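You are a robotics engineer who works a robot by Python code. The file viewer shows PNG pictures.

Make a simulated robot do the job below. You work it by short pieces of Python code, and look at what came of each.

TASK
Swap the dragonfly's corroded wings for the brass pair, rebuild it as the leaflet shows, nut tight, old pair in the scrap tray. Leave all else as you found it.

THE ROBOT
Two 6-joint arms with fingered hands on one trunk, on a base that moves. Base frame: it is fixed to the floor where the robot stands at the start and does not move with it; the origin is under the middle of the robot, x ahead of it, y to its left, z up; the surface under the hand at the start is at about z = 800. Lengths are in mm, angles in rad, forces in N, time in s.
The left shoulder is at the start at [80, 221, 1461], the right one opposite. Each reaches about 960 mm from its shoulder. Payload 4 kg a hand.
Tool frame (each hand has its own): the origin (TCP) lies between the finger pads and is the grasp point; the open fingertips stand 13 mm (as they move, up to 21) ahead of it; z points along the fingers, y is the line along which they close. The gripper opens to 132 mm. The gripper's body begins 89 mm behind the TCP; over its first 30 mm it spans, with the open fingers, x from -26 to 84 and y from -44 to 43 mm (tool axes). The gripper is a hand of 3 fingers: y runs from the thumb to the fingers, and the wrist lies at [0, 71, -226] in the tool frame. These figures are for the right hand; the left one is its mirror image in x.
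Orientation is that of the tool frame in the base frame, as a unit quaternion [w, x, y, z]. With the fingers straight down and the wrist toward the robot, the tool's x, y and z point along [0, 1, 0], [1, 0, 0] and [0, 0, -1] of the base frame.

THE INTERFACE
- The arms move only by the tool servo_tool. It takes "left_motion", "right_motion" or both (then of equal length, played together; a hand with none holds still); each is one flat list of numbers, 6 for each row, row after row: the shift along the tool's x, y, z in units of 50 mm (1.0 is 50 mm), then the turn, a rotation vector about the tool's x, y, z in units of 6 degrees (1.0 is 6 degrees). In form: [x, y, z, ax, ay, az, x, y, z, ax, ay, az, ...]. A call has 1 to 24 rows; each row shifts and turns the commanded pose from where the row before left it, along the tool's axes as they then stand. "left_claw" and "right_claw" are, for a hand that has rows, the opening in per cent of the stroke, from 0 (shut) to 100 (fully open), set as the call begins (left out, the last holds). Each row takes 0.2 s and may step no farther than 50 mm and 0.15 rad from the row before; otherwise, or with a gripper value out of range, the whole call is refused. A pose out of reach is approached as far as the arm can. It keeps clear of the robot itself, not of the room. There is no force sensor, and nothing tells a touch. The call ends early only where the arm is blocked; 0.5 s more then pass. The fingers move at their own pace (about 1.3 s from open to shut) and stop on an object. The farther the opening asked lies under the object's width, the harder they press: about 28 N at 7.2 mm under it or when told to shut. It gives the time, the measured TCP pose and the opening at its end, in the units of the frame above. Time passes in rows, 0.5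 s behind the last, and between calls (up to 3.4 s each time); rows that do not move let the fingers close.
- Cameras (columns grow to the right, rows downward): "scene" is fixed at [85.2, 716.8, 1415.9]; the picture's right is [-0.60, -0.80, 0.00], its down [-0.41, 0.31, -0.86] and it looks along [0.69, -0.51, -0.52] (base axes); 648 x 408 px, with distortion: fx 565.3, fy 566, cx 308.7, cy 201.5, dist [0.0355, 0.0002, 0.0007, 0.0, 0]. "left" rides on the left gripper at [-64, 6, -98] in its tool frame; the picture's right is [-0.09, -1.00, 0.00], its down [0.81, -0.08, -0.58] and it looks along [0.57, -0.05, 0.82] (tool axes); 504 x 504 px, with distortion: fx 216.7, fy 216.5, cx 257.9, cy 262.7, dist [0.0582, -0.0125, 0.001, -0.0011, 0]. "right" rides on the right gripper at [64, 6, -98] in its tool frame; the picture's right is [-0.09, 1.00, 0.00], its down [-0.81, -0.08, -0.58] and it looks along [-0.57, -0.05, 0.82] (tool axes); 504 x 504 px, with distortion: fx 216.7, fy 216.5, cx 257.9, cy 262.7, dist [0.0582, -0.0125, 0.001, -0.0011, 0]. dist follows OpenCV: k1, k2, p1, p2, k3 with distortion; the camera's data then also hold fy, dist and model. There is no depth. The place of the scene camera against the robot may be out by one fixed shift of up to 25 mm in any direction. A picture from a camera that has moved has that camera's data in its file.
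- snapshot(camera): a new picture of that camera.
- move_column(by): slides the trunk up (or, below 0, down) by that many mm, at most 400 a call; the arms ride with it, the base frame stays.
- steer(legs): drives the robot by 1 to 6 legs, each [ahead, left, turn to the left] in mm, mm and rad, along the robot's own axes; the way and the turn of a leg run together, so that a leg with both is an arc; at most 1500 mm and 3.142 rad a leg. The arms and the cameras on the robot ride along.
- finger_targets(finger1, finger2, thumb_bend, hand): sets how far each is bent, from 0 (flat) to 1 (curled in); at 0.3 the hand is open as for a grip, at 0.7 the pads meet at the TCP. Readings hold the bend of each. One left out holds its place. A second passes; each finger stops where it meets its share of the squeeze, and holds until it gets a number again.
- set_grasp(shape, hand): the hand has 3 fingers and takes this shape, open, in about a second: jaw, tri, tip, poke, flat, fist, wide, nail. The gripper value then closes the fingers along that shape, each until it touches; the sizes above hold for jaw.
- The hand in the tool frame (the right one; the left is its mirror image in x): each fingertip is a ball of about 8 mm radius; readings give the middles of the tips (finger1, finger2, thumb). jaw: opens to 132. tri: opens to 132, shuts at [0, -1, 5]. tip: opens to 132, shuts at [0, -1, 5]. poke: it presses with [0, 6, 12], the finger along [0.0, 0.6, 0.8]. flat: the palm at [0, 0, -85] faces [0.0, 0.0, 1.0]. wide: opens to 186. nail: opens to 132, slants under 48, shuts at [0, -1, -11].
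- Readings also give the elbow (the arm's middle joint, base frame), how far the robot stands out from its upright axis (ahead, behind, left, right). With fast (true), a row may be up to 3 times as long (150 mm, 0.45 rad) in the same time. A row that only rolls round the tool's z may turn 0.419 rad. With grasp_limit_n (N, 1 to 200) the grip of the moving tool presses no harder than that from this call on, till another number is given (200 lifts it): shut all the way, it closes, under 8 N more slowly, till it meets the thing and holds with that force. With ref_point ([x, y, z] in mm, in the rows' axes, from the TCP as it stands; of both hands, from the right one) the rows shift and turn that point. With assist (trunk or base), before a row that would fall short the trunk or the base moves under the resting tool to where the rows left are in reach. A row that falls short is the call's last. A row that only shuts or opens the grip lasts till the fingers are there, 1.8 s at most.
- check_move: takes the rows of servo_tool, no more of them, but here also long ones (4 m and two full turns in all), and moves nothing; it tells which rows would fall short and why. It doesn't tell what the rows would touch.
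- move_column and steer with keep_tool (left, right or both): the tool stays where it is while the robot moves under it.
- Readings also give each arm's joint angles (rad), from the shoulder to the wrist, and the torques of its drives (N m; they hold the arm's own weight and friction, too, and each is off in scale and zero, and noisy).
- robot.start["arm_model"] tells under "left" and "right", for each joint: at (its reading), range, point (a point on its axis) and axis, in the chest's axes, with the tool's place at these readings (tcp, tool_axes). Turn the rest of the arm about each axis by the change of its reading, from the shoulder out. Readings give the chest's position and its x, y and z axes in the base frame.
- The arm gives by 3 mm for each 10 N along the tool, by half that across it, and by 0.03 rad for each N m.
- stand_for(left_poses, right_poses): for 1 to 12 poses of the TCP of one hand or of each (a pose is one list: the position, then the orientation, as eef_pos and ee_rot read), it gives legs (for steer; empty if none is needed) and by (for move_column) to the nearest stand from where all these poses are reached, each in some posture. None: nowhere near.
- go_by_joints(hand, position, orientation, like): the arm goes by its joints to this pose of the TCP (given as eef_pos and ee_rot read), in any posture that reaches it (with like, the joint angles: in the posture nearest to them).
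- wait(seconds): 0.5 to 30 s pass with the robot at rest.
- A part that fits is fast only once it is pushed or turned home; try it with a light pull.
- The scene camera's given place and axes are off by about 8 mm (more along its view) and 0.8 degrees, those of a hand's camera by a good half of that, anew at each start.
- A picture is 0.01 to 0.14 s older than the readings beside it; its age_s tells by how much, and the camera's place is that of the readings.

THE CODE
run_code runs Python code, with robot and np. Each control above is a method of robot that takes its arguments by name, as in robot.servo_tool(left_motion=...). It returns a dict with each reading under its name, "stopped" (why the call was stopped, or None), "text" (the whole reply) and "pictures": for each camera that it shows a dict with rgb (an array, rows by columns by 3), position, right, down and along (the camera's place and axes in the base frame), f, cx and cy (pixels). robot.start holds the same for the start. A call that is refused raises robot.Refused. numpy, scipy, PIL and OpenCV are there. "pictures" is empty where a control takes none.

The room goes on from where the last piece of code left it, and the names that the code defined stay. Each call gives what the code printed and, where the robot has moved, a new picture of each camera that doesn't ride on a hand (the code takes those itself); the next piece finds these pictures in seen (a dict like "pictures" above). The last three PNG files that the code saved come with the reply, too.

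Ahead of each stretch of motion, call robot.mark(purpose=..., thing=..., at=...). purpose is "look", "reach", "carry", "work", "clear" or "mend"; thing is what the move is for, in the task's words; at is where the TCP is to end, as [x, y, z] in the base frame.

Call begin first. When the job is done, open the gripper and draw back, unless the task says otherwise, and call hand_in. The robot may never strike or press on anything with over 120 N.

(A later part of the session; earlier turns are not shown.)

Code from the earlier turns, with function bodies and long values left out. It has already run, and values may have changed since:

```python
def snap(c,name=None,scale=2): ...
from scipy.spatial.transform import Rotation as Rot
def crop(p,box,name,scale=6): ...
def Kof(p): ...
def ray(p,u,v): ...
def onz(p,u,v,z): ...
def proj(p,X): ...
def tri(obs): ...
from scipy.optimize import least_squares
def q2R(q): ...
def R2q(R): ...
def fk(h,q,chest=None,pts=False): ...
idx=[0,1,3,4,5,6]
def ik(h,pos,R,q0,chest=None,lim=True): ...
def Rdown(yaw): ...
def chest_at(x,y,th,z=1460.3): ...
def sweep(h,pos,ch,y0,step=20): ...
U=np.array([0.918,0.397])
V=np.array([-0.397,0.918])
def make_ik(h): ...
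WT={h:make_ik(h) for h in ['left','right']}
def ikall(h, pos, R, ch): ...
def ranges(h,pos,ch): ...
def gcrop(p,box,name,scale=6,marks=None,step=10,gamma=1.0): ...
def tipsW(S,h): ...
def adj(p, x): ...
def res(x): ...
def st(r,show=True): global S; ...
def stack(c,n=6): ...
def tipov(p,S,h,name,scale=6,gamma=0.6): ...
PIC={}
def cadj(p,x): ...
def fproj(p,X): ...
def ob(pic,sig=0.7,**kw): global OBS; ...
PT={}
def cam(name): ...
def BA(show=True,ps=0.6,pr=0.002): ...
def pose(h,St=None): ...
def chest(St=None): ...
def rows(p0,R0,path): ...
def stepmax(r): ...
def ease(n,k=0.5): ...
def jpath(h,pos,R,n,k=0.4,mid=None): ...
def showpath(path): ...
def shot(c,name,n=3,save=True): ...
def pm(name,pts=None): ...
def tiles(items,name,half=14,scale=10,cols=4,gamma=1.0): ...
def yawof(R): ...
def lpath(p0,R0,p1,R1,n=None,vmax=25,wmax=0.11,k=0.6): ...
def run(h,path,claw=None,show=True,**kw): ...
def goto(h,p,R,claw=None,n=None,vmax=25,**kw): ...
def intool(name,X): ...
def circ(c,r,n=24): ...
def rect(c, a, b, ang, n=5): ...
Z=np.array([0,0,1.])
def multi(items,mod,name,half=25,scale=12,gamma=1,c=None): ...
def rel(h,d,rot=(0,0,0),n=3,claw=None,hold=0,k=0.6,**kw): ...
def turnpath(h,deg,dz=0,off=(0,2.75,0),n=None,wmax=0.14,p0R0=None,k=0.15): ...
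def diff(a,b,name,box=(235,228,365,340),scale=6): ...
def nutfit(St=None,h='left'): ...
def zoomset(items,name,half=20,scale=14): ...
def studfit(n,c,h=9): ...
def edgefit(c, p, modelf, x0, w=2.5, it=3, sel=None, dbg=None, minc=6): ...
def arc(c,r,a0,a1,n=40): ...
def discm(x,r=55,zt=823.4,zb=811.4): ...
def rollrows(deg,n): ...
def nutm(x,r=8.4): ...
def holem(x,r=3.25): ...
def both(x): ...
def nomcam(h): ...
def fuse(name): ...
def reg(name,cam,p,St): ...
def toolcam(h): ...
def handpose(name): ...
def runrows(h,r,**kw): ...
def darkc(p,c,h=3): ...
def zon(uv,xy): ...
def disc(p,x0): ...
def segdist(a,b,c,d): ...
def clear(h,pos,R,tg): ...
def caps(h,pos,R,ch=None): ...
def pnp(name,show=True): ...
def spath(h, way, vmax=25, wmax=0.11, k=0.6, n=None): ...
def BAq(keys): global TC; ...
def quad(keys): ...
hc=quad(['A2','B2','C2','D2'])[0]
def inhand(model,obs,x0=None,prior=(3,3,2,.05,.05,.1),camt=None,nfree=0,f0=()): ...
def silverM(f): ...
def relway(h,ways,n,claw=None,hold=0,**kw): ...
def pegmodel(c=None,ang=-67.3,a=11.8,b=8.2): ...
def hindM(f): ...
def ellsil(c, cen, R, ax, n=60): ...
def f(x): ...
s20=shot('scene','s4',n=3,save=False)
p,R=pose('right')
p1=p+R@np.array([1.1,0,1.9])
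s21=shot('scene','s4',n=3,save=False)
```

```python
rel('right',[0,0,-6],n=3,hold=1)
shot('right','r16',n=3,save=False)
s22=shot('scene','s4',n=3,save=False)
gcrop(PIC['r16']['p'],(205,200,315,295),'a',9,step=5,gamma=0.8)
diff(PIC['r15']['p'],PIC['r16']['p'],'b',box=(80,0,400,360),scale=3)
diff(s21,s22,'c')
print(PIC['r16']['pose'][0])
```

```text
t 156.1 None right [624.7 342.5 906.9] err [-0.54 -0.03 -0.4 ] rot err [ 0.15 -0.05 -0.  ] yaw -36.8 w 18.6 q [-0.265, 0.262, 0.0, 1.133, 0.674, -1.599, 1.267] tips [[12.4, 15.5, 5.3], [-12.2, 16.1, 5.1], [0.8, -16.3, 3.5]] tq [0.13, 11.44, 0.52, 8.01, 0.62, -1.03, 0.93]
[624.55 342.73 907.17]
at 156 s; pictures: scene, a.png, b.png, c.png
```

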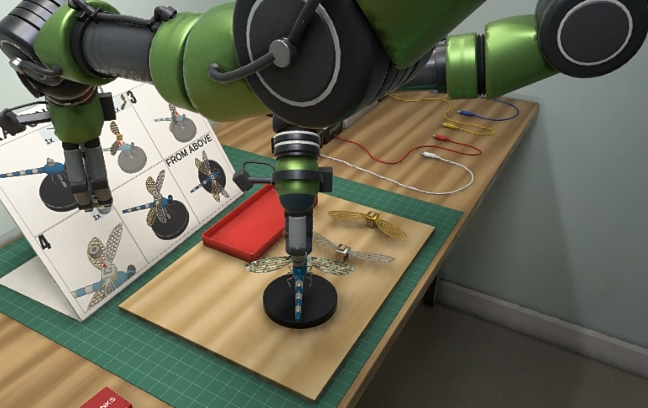

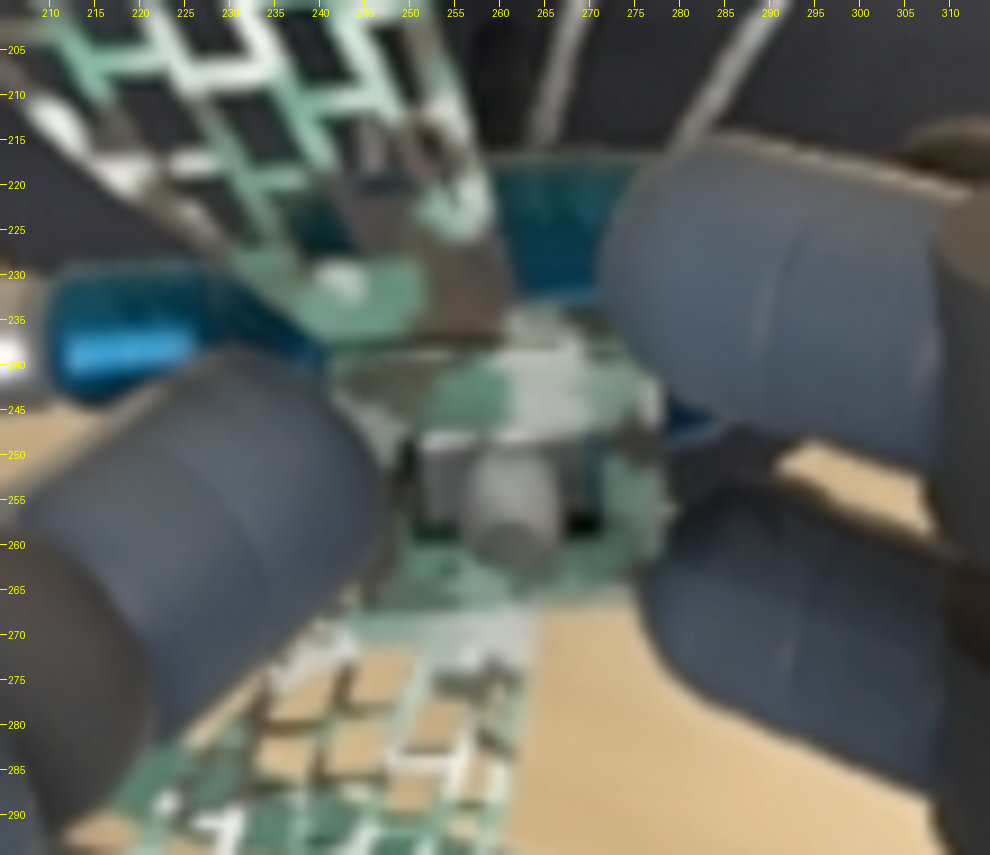

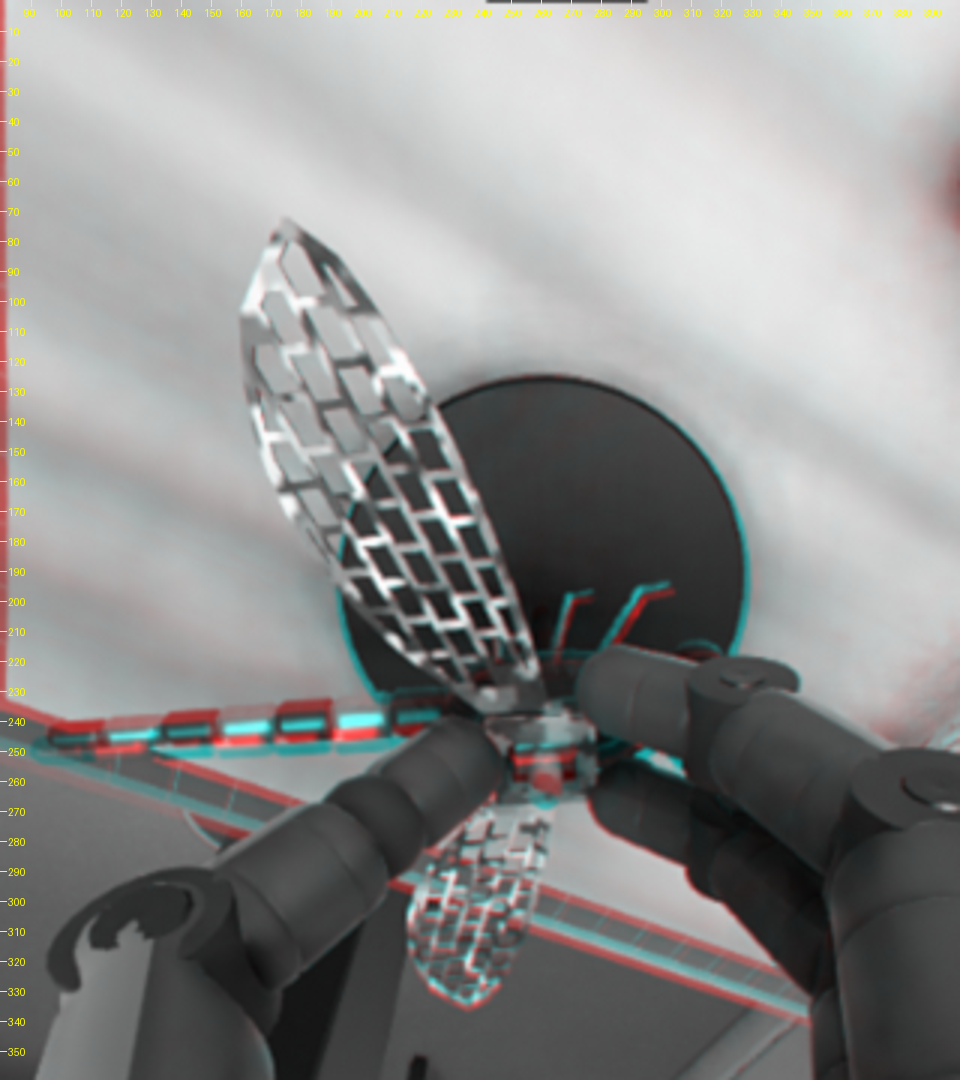

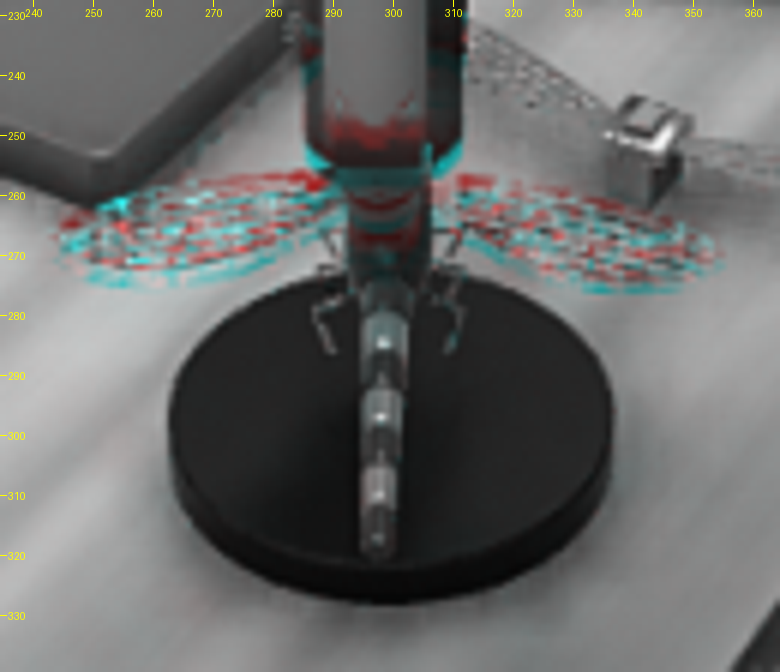

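```python
def force(h,tq0,St=None):
    St=St or S;q=np.array(St[h+'_joint angles']);ch=chest(St);p0,_=fk(h,q,ch);J=[]
    for i in idx:
        qq=q.copy();qq[i]+=1e-4;J.append((fk(h,qq,ch)[0]-p0)/1e-4/1000)
    d=(np.array(St[h+'_joint torques'])-np.array(tq0))[idx];w=np.array([1/.6,1/1.,1/.6,1/.15,1/.15,1/.12])
    F=np.linalg.lstsq(np.array(J)*w[:,None],d*w,rcond=None)[0];return F,pose(h,St)[1].T@F
TQ0=np.mean([PIC[n]['S']['right_joint torques'] for n in ['r4','r6','r12','r13']],0)
for n in ['r4','r5','r6','r12','r13','r14','r15','r16']: print(n,force('right',TQ0,PIC[n]['S'])[1])
tiles([('r16',(174,72)),('r16',(234,332))],'a',half=12,scale=12)
```

```text
r4 [ 0.21 -0.11  1.15]
r5 [0.58 0.26 0.13]
r6 [-0.23  0.18 -0.96]
r12 [-0.29 -0.28 -0.03]
r13 [ 0.31  0.21 -0.15]
r14 [-0.35 -0.47  3.01]
r15 [-2.76 -1.86 -1.12]
r16 [-3.86 -1.44 -2.07]
at 156 s; pictures: a.png
```

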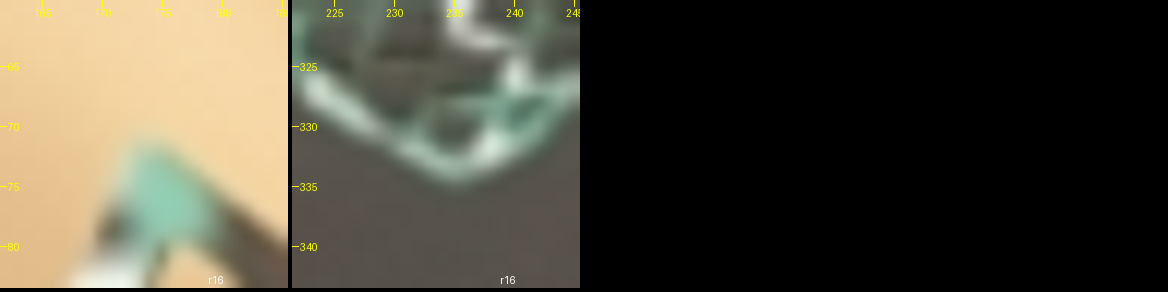

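```python
xh=inhand(hindM,dict(F=(173.5,70.8),N=(235,334.8),A=(241,239.5,1),C=(277.5,266,1),D=(245,267.5,1)),x0=[0,0,4,0,0,0],prior=(5,5,5,.05,.05,.1))
p,R=pose('right');p1=p+R@np.array([1.0,0.4,-1.0])
run('right',[(p1,R),(p1+Z*2.5,R),(p1+Z*6,R),(p1+Z*11,R),(p1+Z*18,R),(p1+Z*24,R)])
shot('right','r17',n=4)
s23=shot('scene','s4',n=4,save=False)
diff(PIC['r16']['p'],PIC['r17']['p'],'b',box=(80,0,400,360),scale=3)
print(PIC['r17']['pose'][0],force('right',TQ0)[1],disc(s23,[626,340]))
# tray corners
gcrop(s23,(195,170,330,270),'c',8)
```

```text
pos [-2.02 -0.12  4.93] rot [0.23 1.89 0.96] free [] sd [0.24 0.25 0.56] [1.81 0.56 0.21] res 0.4
t 157.6 None right [624.3 341.6 932.8] err [-1.32 -1.46  0.91] rot err [-0.    0.26 -0.  ] yaw -36.8 w 17.8 q [-0.264, 0.243, 0.0, 1.234, 0.677, -1.665, 1.318] tips [[12.4, 15.5, 5.3], [-12.2, 16.1, 5.1], [-0.2, -16.7, 3.1]] tq [1.82, 13.86, 0.36, 9.05, 0.35, -0.23, 0.35]
[624.42 342.06 932.37] [-0.18  1.06 -1.68] (array([625.87, 339.89]), np.int64(79), np.float64(0.1950184835491806))
at 158 s; pictures: scene, r17.png, b.png, c.png
```

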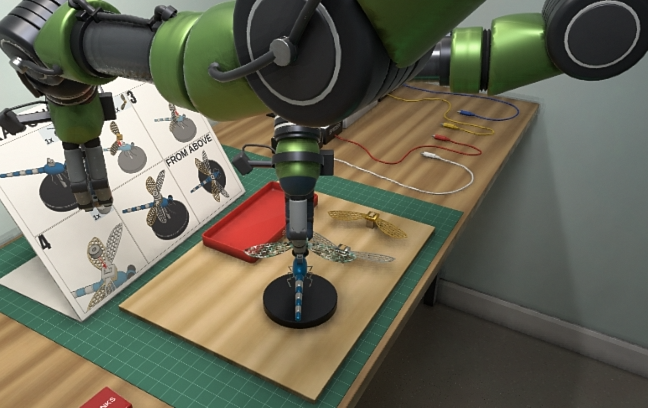

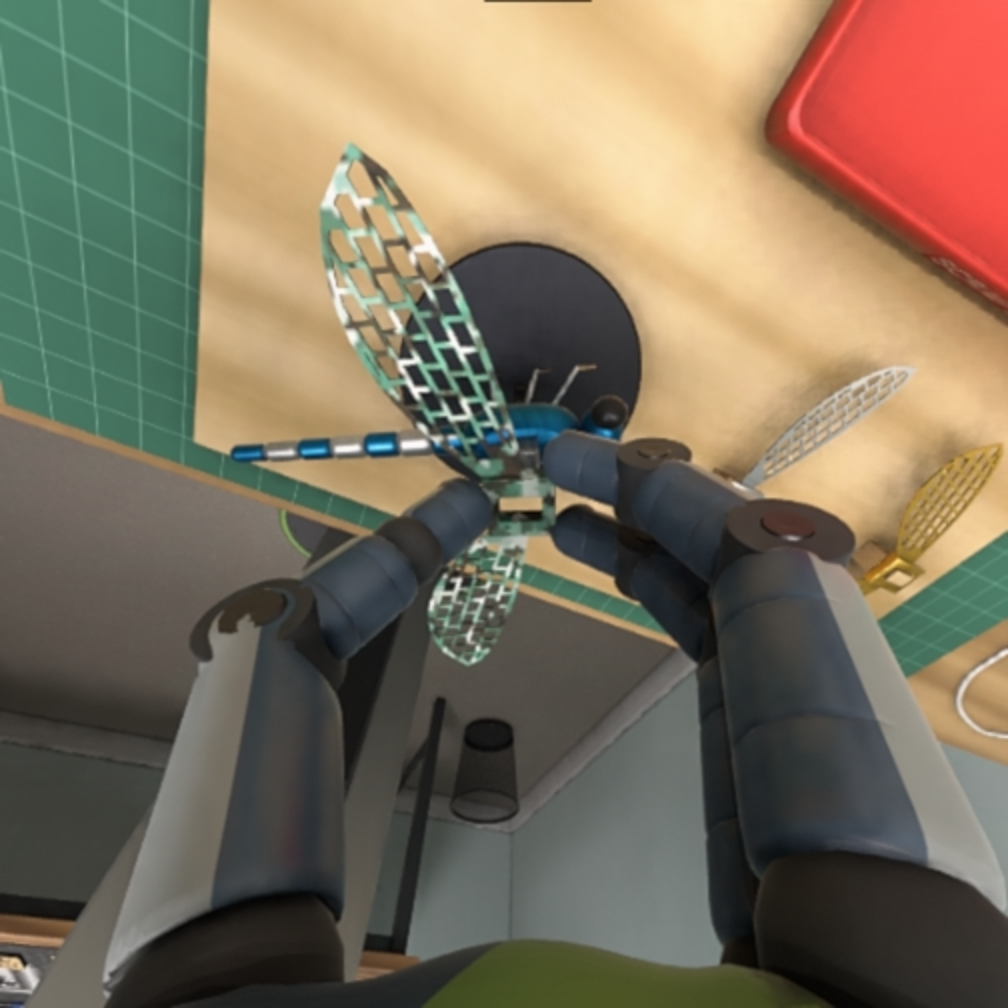

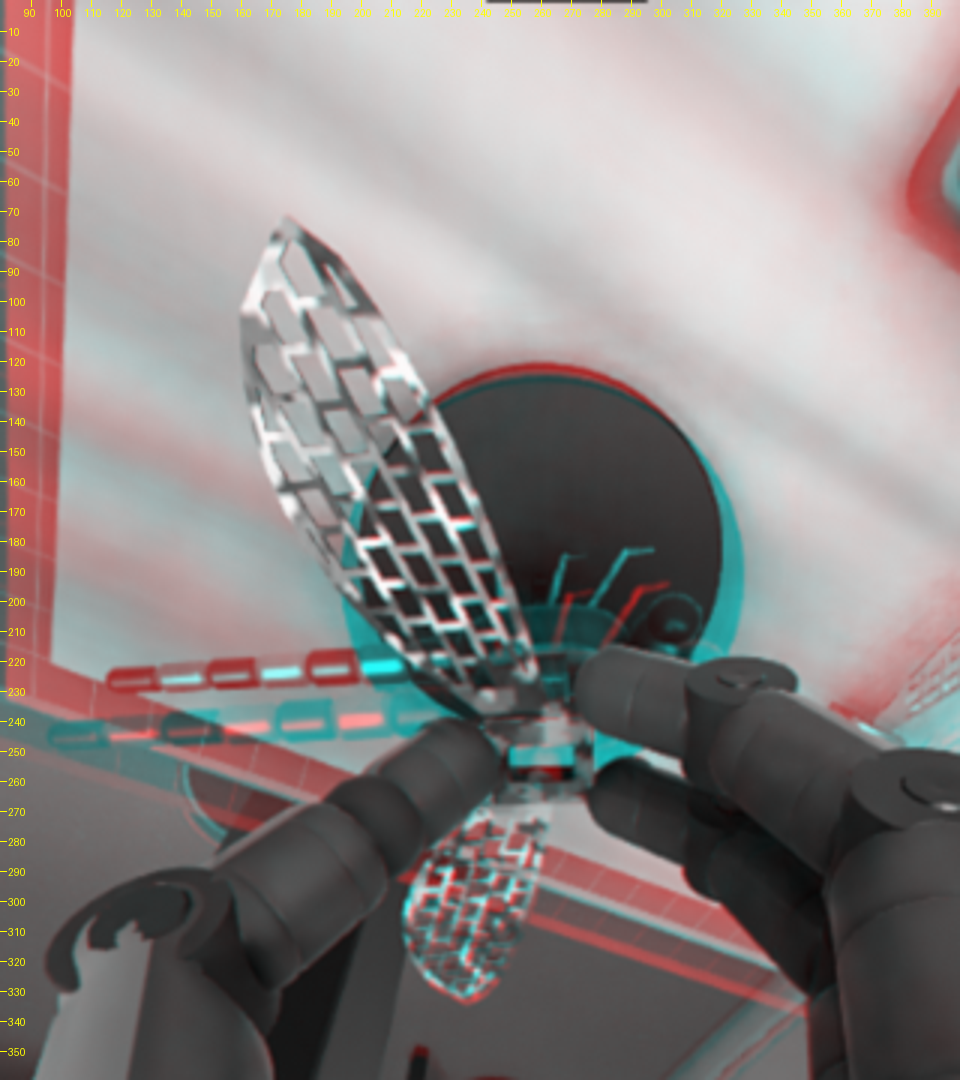

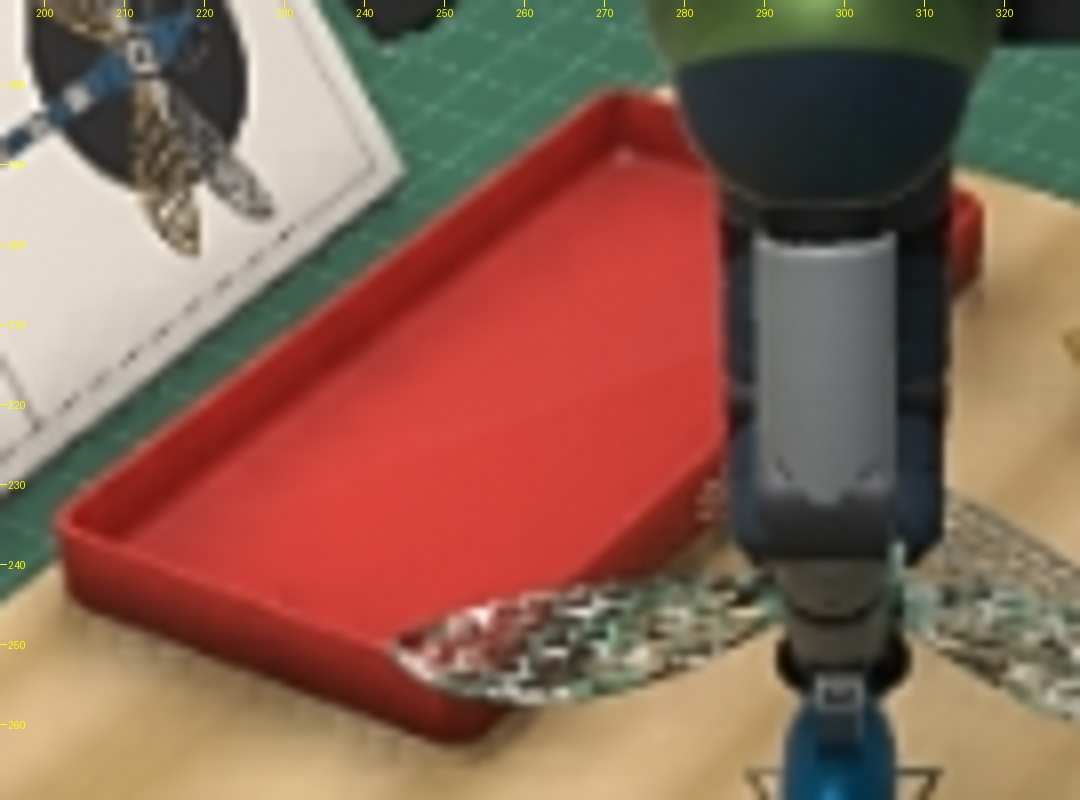

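```python
cs=cam('s');TR=[]
for a,b in [((200.5,235.5),(280.5,182.5)),((251.5,255),(221.5,186.5)),((272,179.5),(283,277)),((319,193.5),(236,280.5))]:
    X,e=tri([(cs,*a),(cam('r1'),*b)]);TR.append(X);print(X,np.round(e,1),X[:2]@U,X[:2]@V)
TRC=np.mean(TR,0);print(TRC)
cp,cR=chest()
def margin(h,pos,R,ch):
    s=ikall(h,np.array(pos,float),R,ch);s=[q for q in s if q[5]<0]
    return np.round(s[0],2).tolist() if s else None
for dz in [0,-20,-40,-60]:
  for y in [-150,-147,-144,-140,-135]:
    Rg=Rdown(y);pos=np.r_[TRC[:2],827.5]+Rg@np.array([0,14,0])
    print(dz,y,pos,margin('right',pos,Rg,(cp+Z*dz,cR)))
```

```text
[844.1  392.23 833.42] [1.7 1.7] 930.5995654325809 24.95496292435305
[744.89 351.85 833.08] [1.6 1.6] 823.4896561411774 27.277859933851392
[931.86 187.83 831.31] [3.2 3.2] 930.0146318812276 -197.51590356397983
[826.93 148.22 835.94] [1.1 1.1] 817.9623339356293 -192.2275219672575
[836.94 270.03 833.44]
0 -150 [824.82 263.03 827.5 ] None
0 -147 [825.2  262.41 827.5 ] None
0 -144 [825.62 261.8  827.5 ] None
0 -140 [826.22 261.03 827.5 ] None
0 -135 [827.04 260.13 827.5 ] None
-20 -150 [824.82 263.03 827.5 ] [-0.05, 0.53, 0.0, 0.5, 0.11, -0.34, 2.99]
-20 -147 [825.2  262.41 827.5 ] [-0.04, 0.53, 0.0, 0.5, 0.23, -0.35, 2.83]
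-20 -144 [825.62 261.8  827.5 ] [-0.04, 0.54, 0.0, 0.49, 0.33, -0.36, 2.68]
-20 -140 [826.22 261.03 827.5 ] [-0.02, 0.55, 0.0, 0.47, 0.47, -0.38, 2.5]
-20 -135 [827.04 260.13 827.5 ] [-0.01, 0.57, 0.0, 0.43, 0.61, -0.41, 2.28]
-40 -150 [824.82 263.03 827.5 ] None
-40 -147 [825.2  262.41 827.5 ] [-0.04, 0.46, 0.0, 0.7, 0.17, -0.47, 2.9]
-40 -144 [825.62 261.8  827.5 ] [-0.04, 0.46, 0.0, 0.7, 0.25, -0.48, 2.78]
-40 -140 [826.22 261.03 827.5 ] [-0.02, 0.47, 0.0, 0.69, 0.35, -0.5, 2.62]
-40 -135 [827.04 260.13 827.5 ] [-0.01, 0.48, 0.0, 0.67, 0.47, -0.53, 2.44]
-60 -150 [824.82 263.03 827.5 ] None
-60 -147 [825.2  262.41 827.5 ] [-0.04, 0.41, 0.0, 0.84, 0.14, -0.57, 2.93]
-60 -144 [825.62 261.8  827.5 ] [-0.04, 0.41, 0.0, 0.84, 0.21, -0.57, 2.82]
-60 -140 [826.22 261.03 827.5 ] [-0.02, 0.42, 0.0, 0.83, 0.3, -0.59, 2.68]
-60 -135 [827.04 260.13 827.5 ] [-0.01, 0.43, 0.0, 0.81, 0.4, -0.62, 2.52]
at 158 s; pictures: none, as the robot has not moved
```

```python
tr=np.r_[U*874+V*(-86)/1,828.];tr[:2]=np.linalg.solve(np.array([U,V]),[874,-86])
for tilt in [0,4,6,8,10]:
  for y in [-148,-146,-143]:
    Rg=Rdown(y)@Rot.from_euler('x',tilt,degrees=True).as_matrix();print(tilt,y,(Rg@WT['right']).round(0),margin('right',tr,Rg,chest()))
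Rg=Rdown(-146)@Rot.from_euler('x',8,degrees=True).as_matrix()
p,R=pose('right');hov=tr+Z*37
path=spath('right',[([720,310,935],-85),(hov+[-15,5,35],Rdown(-135)@Rot.from_euler('x',6,degrees=True).as_matrix()),(hov,Rg)],n=18,k=0.5)
for a,b in path: print(a.round(0),round(yawof(b)),margin('right',a,b,chest()))
print(stepmax(rows(p,R,path)),robot.check_move(right_motion=rows(p,R,path+[(tr,Rg)]))['text'])
lc=caps('left',*pose('left'));print(min(segdist(a,b,a2,b2)-r-r2 for p2,R2 in path for a,b,r in lc for a2,b2,r2 in caps('right',p2,R2)))
```

```text
0 -148 [-60. -37. 226.] None
0 -146 [-59. -40. 226.] None
0 -143 [-56. -43. 226.] None
4 -148 [-73. -46. 220.] None
4 -146 [-72. -48. 220.] None
4 -143 [-69. -52. 220.] None
6 -148 [-80. -50. 217.] None
6 -146 [-78. -53. 217.] None
6 -143 [-75. -57. 217.] None
8 -148 [-86. -54. 214.] None
8 -146 [-84. -57. 214.] None
8 -143 [-81. -61. 214.] None
10 -148 [-92. -58. 210.] None
10 -146 [-90. -61. 210.] None
10 -143 [-87. -66. 210.] None
[632. 339. 933.] -40 [-0.25, 0.26, 0.0, 1.21, 0.68, -1.63, 1.36]
[641. 336. 934.] -45 [-0.23, 0.26, 0.0, 1.21, 0.69, -1.59, 1.4]
[651. 333. 934.] -51 [-0.21, 0.25, 0.0, 1.22, 0.7, -1.54, 1.46]
[663. 329. 935.] -57 [-0.19, 0.25, 0.0, 1.22, 0.7, -1.49, 1.53]
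[677. 325. 935.] -63 [-0.17, 0.25, 0.0, 1.22, 0.7, -1.43, 1.6]
[691. 320. 935.] -71 [-0.15, 0.25, 0.0, 1.22, 0.7, -1.36, 1.68]
[706. 315. 935.] -78 [-0.13, 0.26, 0.0, 1.22, 0.68, -1.29, 1.77]
[722. 309. 935.] -86 [-0.11, 0.26, 0.0, 1.21, 0.67, -1.21, 1.86]
[739. 303. 934.] -94 [-0.08, 0.26, 0.0, 1.2, 0.66, -1.12, 1.94]
[757. 297. 930.] -102 [-0.06, 0.27, 0.0, 1.17, 0.64, -1.03, 2.02]
[775. 290. 925.] -110 [-0.04, 0.29, 0.0, 1.14, 0.62, -0.93, 2.11]
[791. 284. 919.] -117 [-0.03, 0.3, 0.0, 1.09, 0.6, -0.83, 2.2]
[805. 279. 912.] -124 [-0.02, 0.32, 0.0, 1.04, 0.56, -0.73, 2.3]
[816. 275. 904.] -131 [-0.02, 0.33, 0.0, 0.99, 0.5, -0.64, 2.42]
[824. 272. 897.] -137 [-0.02, 0.34, 0.0, 0.95, 0.45, -0.56, 2.52]
[830. 270. 886.] -140 [-0.02, 0.36, 0.0, 0.88, 0.41, -0.48, 2.59]
[834. 269. 874.] -143 [-0.03, 0.39, 0.0, 0.8, 0.38, -0.4, 2.65]
[836. 268. 865.] -146 [-0.03, 0.41, 0.0, 0.73, 0.35, -0.33, 2.71]
(np.float64(19.72007875890987), np.float64(0.13949134283678807)) right hand would fall short: row 19 (row 19: the arm is stretched; short by 6.0 mm and 0.0 rad; the last pose is in reach with the trunk moved by -100.0 mm; with assist the robot looks for a place from which the rows are in reach)
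right fingertips at the last pose, as now bent (base frame): [[833.0, 250.0, 822.0], [819.0, 270.0, 822.0], [853.0, 278.0, 829.0]]
107.69187266055792
at 158 s; pictures: scene
```

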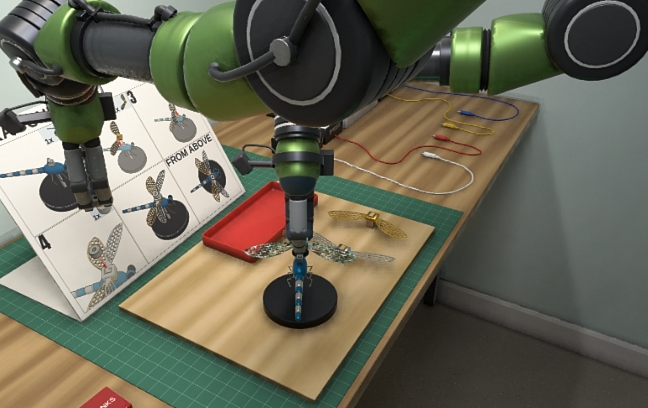

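```python
Rg=Rdown(-146);p,R=pose('right');hov=tr+Z*36
path=spath('right',[([720,310,935],-85),(hov+[-15,5,35],-135),(hov,Rg)],n=19,k=0.6)
print(margin('right',hov,Rg,chest()),stepmax(rows(p,R,path)),robot.check_move(right_motion=rows(p,R,path))['text'][:60])
robot.mark(purpose='carry',thing="the corroded wings",at=[float(x) for x in tr])
run('right',path)
shot('right','r18',n=3)
s24=shot('scene','s4',n=3,save=False)
gcrop(s24,(190,150,330,270),'c',7)
ph,Rh=handpose('r18');W=np.array([[78,-25,8],[-78,-25,8],[50,-35,8],[-50,-35,8],[12,32,5],[-12,32,5],[0,-32,5]])@Rh.T+ph
print([(round(w[:2]@U),round(w[:2]@V)) for w in W],ph)
for k,(u,v) in dict(a=(300,20)).items(): pass
```

```text
[-0.04, 0.54, 0.0, 0.55, 0.23, -0.41, 2.82] (np.float64(19.52248750884838), np.float64(0.13692289672469682)) every row is in reach
right fingertips at the last pose, as 
t 162.0 None right [837.  268.8 864.1] err [0.8  0.86 0.1 ] rot err [ 0.24 -0.52 -0.05] yaw -146.1 w 0.0 q [-0.037, 0.508, 0.0, 0.609, 0.229, -0.422, 2.819] tips [[11.9, 2.5, 5.3], [-11.9, 4.9, 4.1], [0.0, -6.7, 3.1]] tq [2.27, 17.31, 1.04, 8.18, 0.07, 0.51, 0.55]
[(915, -157), (886, -4), (919, -128), (901, -29), (847, -103), (842, -79), (907, -79)] [837.44 269.59 864.13]
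at 162 s; pictures: scene, r18.png, c.png
```

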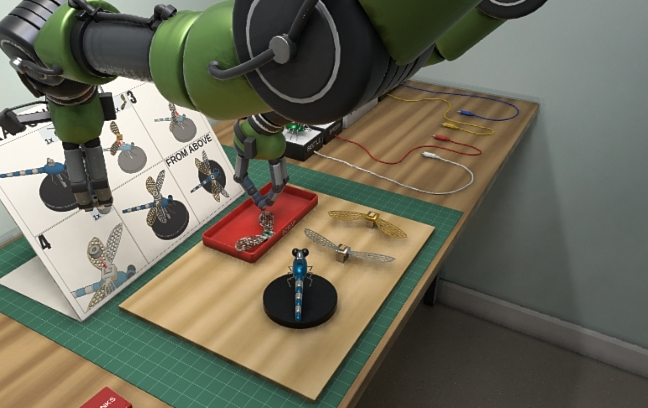

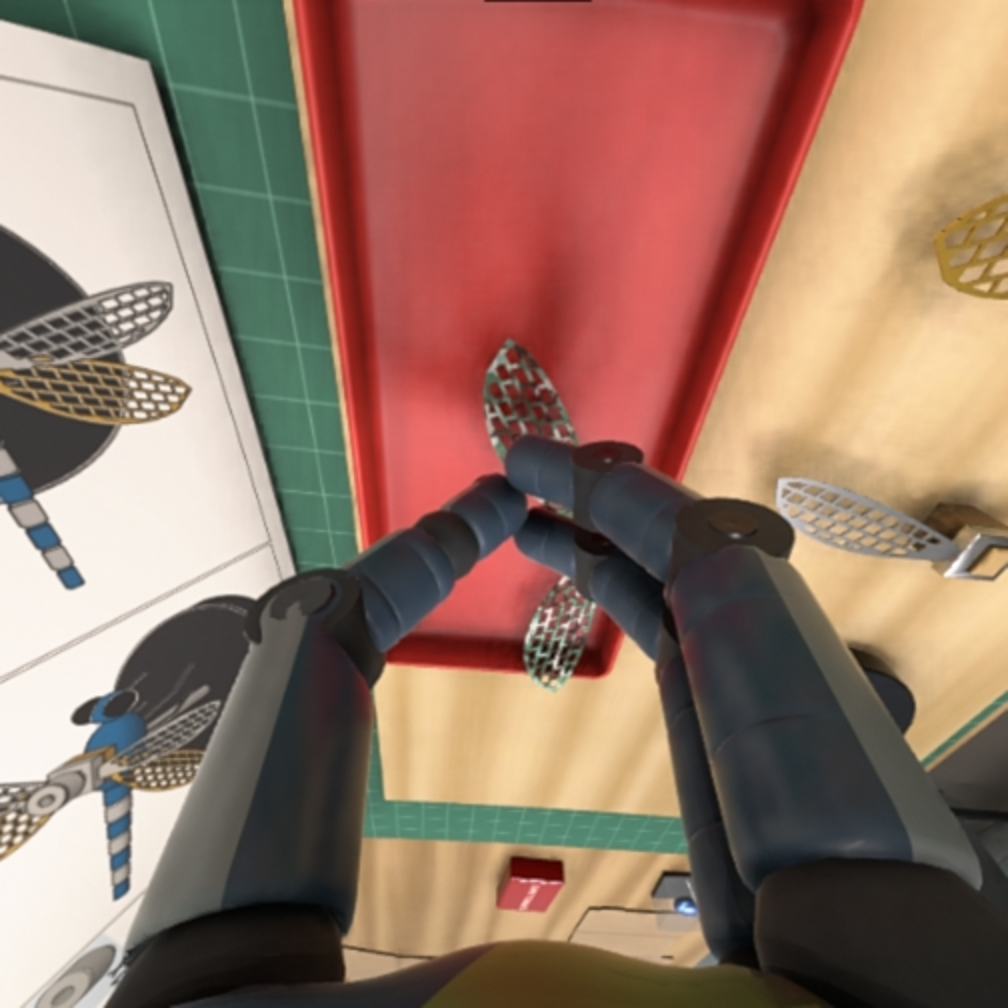

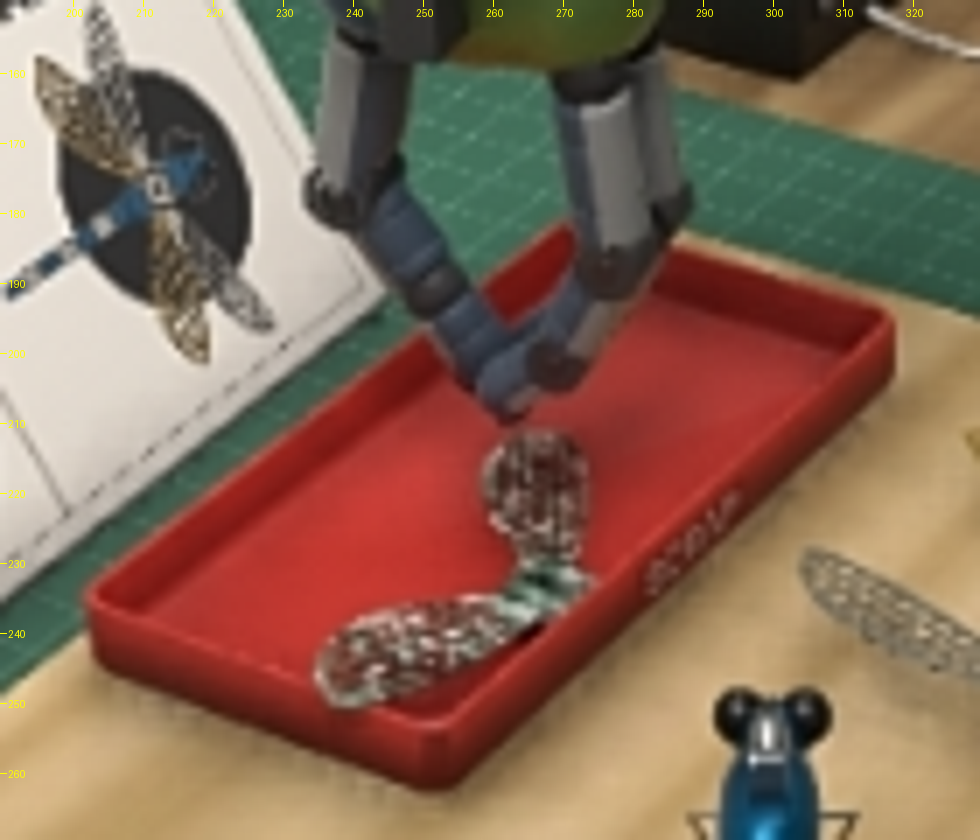

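```python
s24=shot('scene','s4',n=8,save=False)
gcrop(s24,(225,200,290,265),'a',15,step=5)
gcrop(PIC['r18']['p'],(230,160,330,355),'b',6,step=10)
print(disc(s24,[626,340]));diff(s23,s24,'c',box=(190,170,440,345),scale=4)
```

```text
(array([625.83, 340.12]), np.int64(79), np.float64(0.19728655755177954))
at 162 s; pictures: a.png, b.png, c.png
```

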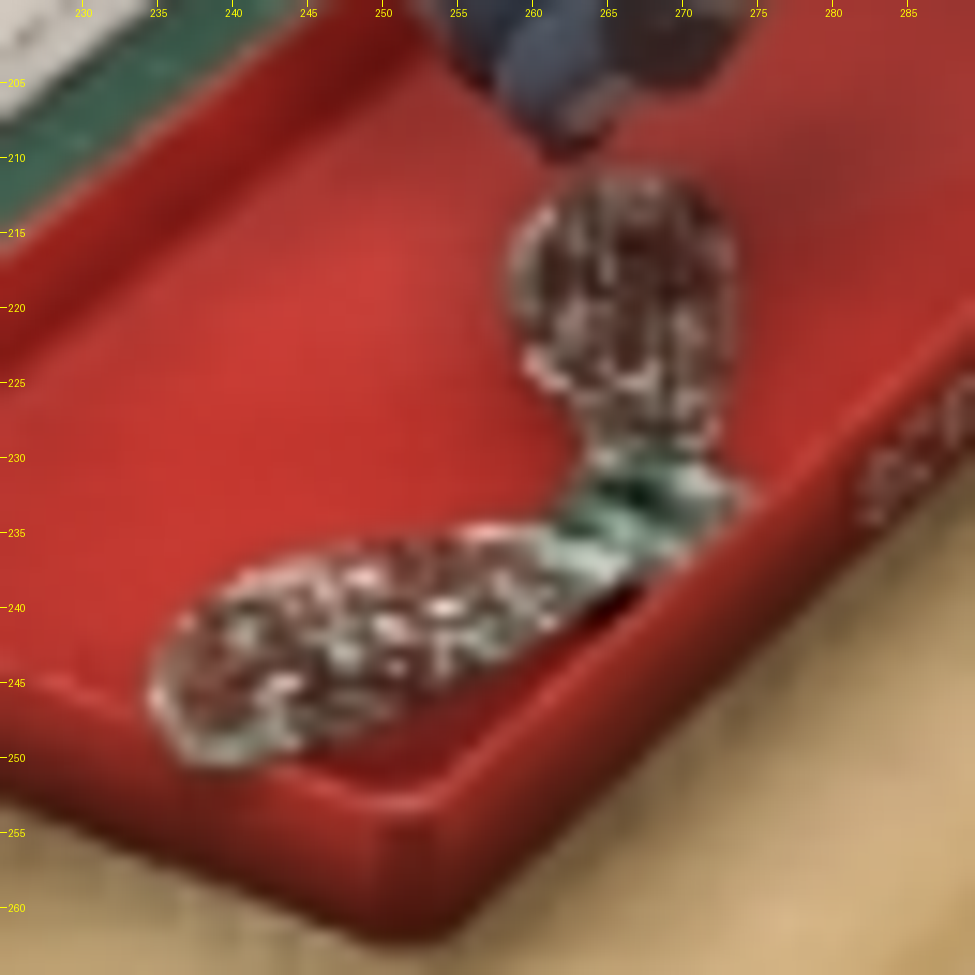

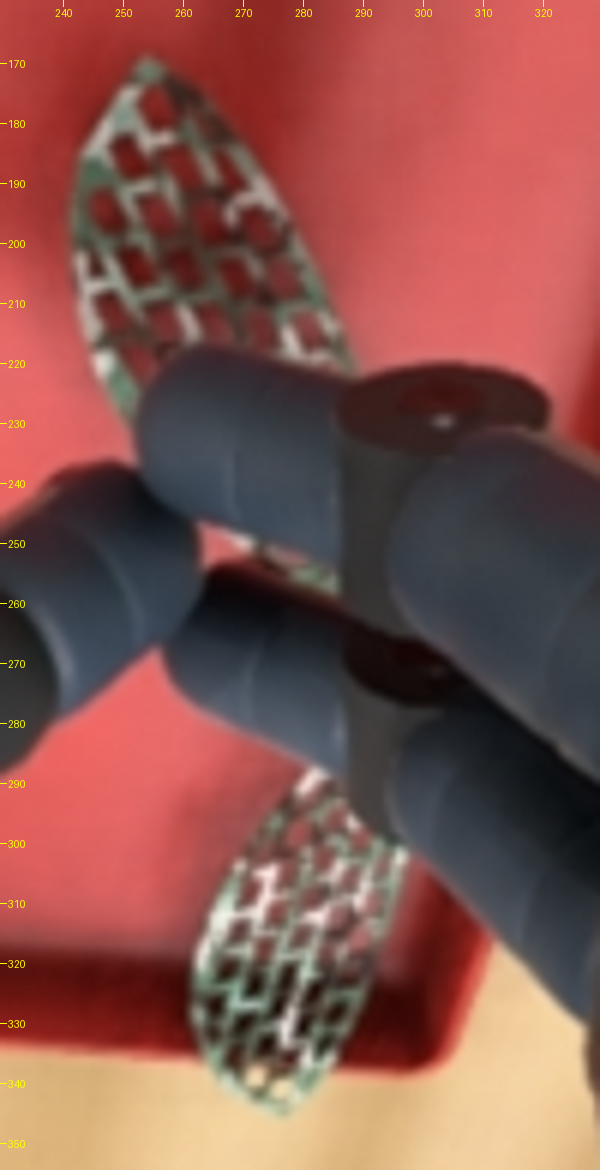

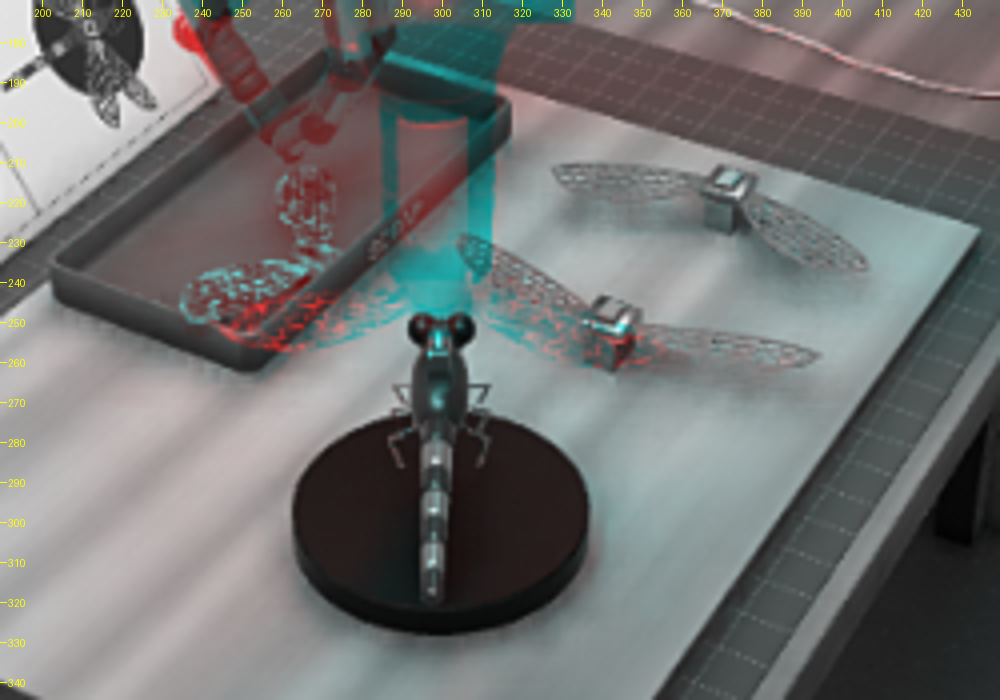

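```python
def uv(X): return np.array([X[:2]@U,X[:2]@V,X[2]]).round(1)
def xyz(u,v,z): return np.r_[np.linalg.solve(np.array([U,V]),[u,v]),z]
c18=cam('r18')
T1,e1=tri([(cs,267.5,210.8),(c18,254,168.5)]);T2,e2=tri([(cs,237.5,250.5),(c18,276.3,345.5)]);print(uv(T1),e1,uv(T2),e2,np.linalg.norm(T1-T2))
# rigid fit
def f(x):
    R=Rot.from_rotvec(x[3:]).as_matrix()@Rdown(-140);M=hindM(())
    g=lambda k:R@np.array(M[k],float)+x[:3]
    return np.r_[fproj(cs,g('F'))[0]-(267.5,210.8),fproj(c18,g('F'))[0]-(254,168.5),fproj(cs,g('N'))[0]-(237.5,250.5),fproj(c18,g('N'))[0]-(276.3,345.5),fproj(cs,x[:3])[0]-(267.5,233.3)]
o=least_squares(f,np.r_[(T1+T2)/2,0,0,0]);R=Rot.from_rotvec(o.x[3:]).as_matrix()@Rdown(-140);print(uv(o.x[:3]),yawof(R),R[:,2],o.fun)
for k,m in hindM(()).items(): print(k,uv(R@np.array(m)+o.x[:3]))
OW=(o.x[:3].copy(),R.copy())
print('rim',uv(onz(c18,250,335,832)),uv(onz(c18,300,338,832)),'floor edge',uv(onz(c18,250,318,813.5)),uv(onz(cs,250,253,832)))
```

```text
[ 884.2 -117.8  818.4] [np.float64(1.794513284494165), np.float64(1.7945132844942788)] [847.8  31.3 837.3] [np.float64(1.212239663390064), np.float64(1.2122396633900843)] 154.7066954305306
[841.2 -48.5 824.5] -145.2900536378302 [ 0.12  0.24 -0.96] [ 1.76  0.11 -0.51  0.04 -1.18  0.02  0.7  -0.06 -0.25 -0.04]
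F [ 883.  -118.7  818.2]
N [848.1  32.2 837.3]
A [852.7 -56.  825.6]
B [834.2 -59.7 821. ]
C [829.8 -40.9 823.4]
D [848.3 -37.2 828. ]
rim [874.4  26.5 832. ] [826.5  25.8 832. ] floor edge [875.3  24.2 813.5] [829.   21.2 832. ]
at 162 s; pictures: none, as the robot has not moved
```

```python
robot.mark(purpose='mend',thing="the corroded wings",at=[float(x) for x in xyz(867,-87,829)])
st(robot.move_column(by=-27))
TQ1=S['right_joint torques'];print(TQ1,uv(pose('right')[0]))
p,R=pose('right');tgt=xyz(867,-87,830.5)
run('right',lpath(p,R,tgt,R,3));print(force('right',TQ1)[1])
shot('right','r19',n=2)
s25=shot('scene','s4',n=3,save=False)
gcrop(s25,(200,170,320,270),'c',8)
```

```text
t 162.9 stopped None base [156.3, 175.2, 0.408] chest [162.2, 180.6, 1558.1]
left [772.5, 559.4, 984.4] yaw 160.0 z [-0.001, 0.002, -1.0] w 11.7 jaw q [-0.119, 0.606, 0.0, 0.901, 0.48, -0.969, 2.335]
right [838.0, 269.3, 837.8] yaw -146.1 z [0.006, 0.003, -1.0] w 0.0 jaw q [-0.035, 0.511, 0.0, 0.604, 0.23, -0.422, 2.817]
[1.13, 17.82, -0.21, 7.75, 0.09, 0.56, 0.48] [876.2 -85.5 837.8]
t 164.0 None right [832.  264.9 836. ] err [1.83 0.65 5.5 ] rot err [ 0.05 -0.16 -0.05] yaw -146.1 w 0.0 q [-0.033, 0.483, 0.0, 0.634, 0.239, -0.422, 2.81] tips [[11.8, 1.6, 4.0], [-12.6, 1.5, 3.4], [0.0, -4.3, 1.8]] tq [0.95, 12.66, 0.74, 5.65, -0.08, -0.22, 0.49]
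[-0.07  2.18  4.75]
at 164 s; pictures: scene, r19.png, c.png
```

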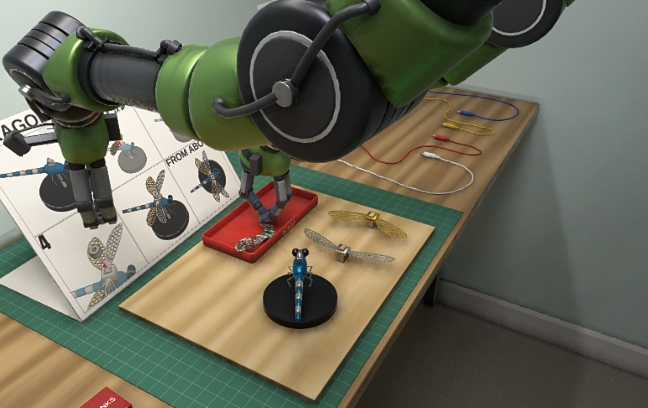

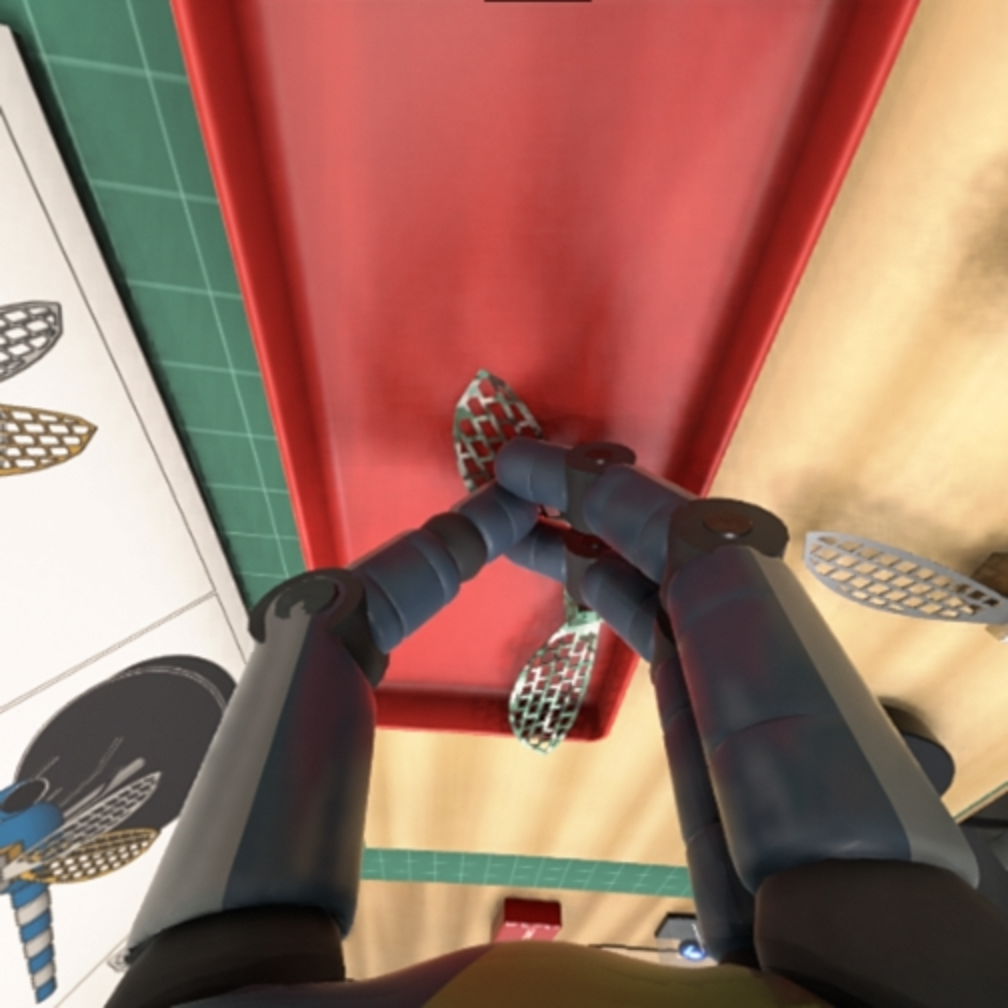

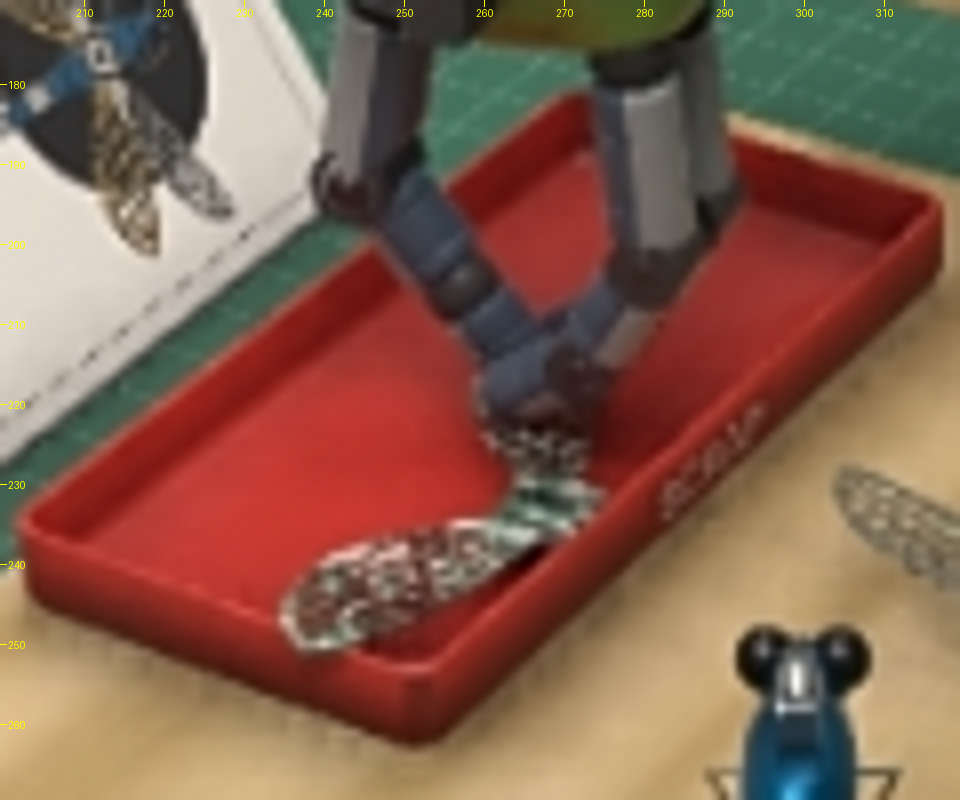

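```python
import inspect
print(S.keys())
print(pose('right'), pose('left'), chest())
print(sorted(PIC.keys()))
print(PT.keys())
```

```text
dict_keys(['stopped', 'text', 'clock', 'left_eef_pos', 'left_ee_rot', 'left_width', 'left_shape', 'left_bend', 'left_fingertips', 'left_joint angles', 'left_joint torques', 'left_elbow', 'right_eef_pos', 'right_ee_rot', 'right_width', 'right_shape', 'right_bend', 'right_fingertips', 'right_joint angles', 'right_joint torques', 'right_elbow', "right joints allow a turn about the tool's z of", 'trunk travel left (down, up)', 'robot x, y, heading', 'stands out', 'chest position', 'chest axes', 'pictures'])
(array([832. , 264.9, 836. ]), array([[ 0.56, -0.83,  0.01],
       [-0.83, -0.56,  0.  ],
       [ 0.  , -0.01, -1.  ]])) (array([769.7, 558.2, 982.9]), array([[-0.34, -0.94, -0.  ],
       [-0.94,  0.34,  0.  ],
       [-0.  ,  0.  , -1.  ]])) (array([ 160.9,  180.8, 1557.5]), array([[ 0.92, -0.4 ,  0.  ],
       [ 0.4 ,  0.92,  0.  ],
       [-0.  ,  0.  ,  1.  ]]))
['l0', 'l1', 'l10', 'l11', 'l12', 'l13', 'l14', 'l15', 'l16', 'l17', 'l18', 'l19', 'l2', 'l20', 'l21', 'l22', 'l23', 'l24', 'l25', 'l26', 'l27', 'l28', 'l29', 'l3', 'l30', 'l31', 'l32', 'l33', 'l34', 'l35', 'l36', 'l37', 'l38', 'l39', 'l4', 'l40', 'l41', 'l5', 'l6', 'l7', 'l8', 'l9', 'r0', 'r1', 'r10', 'r11', 'r12', 'r13', 'r14', 'r15', 'r16', 'r17', 'r18', 'r19', 'r2', 'r3', 'r4', 'r5', 'r6', 'r7', 'r8', 'r9', 's', 's10']
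dict_keys(['bF', 'bN', 'bc1', 'bc2', 'bc3', 'box1', 'box2', 'bpeg', 'eyeN', 'hF', 'hN', 'leaf', 'mat', 'nut', 'plug', 'sF', 'sN', 'tab', 'tail', 'eyeF', 'peg', 'sF2', 'sN2', 'hF2', 'hN2', 'tail2', 'eyeF2', 'eyeN2', 'A2', 'B2', 'D2', 'C2', 'bA', 'bB', 'bC', 'bD', 'oA', 'pA', 'pB', 'pC', 'pD', 'qA', 'stud'])
at 164 s; pictures: none, as the robot has not moved
```

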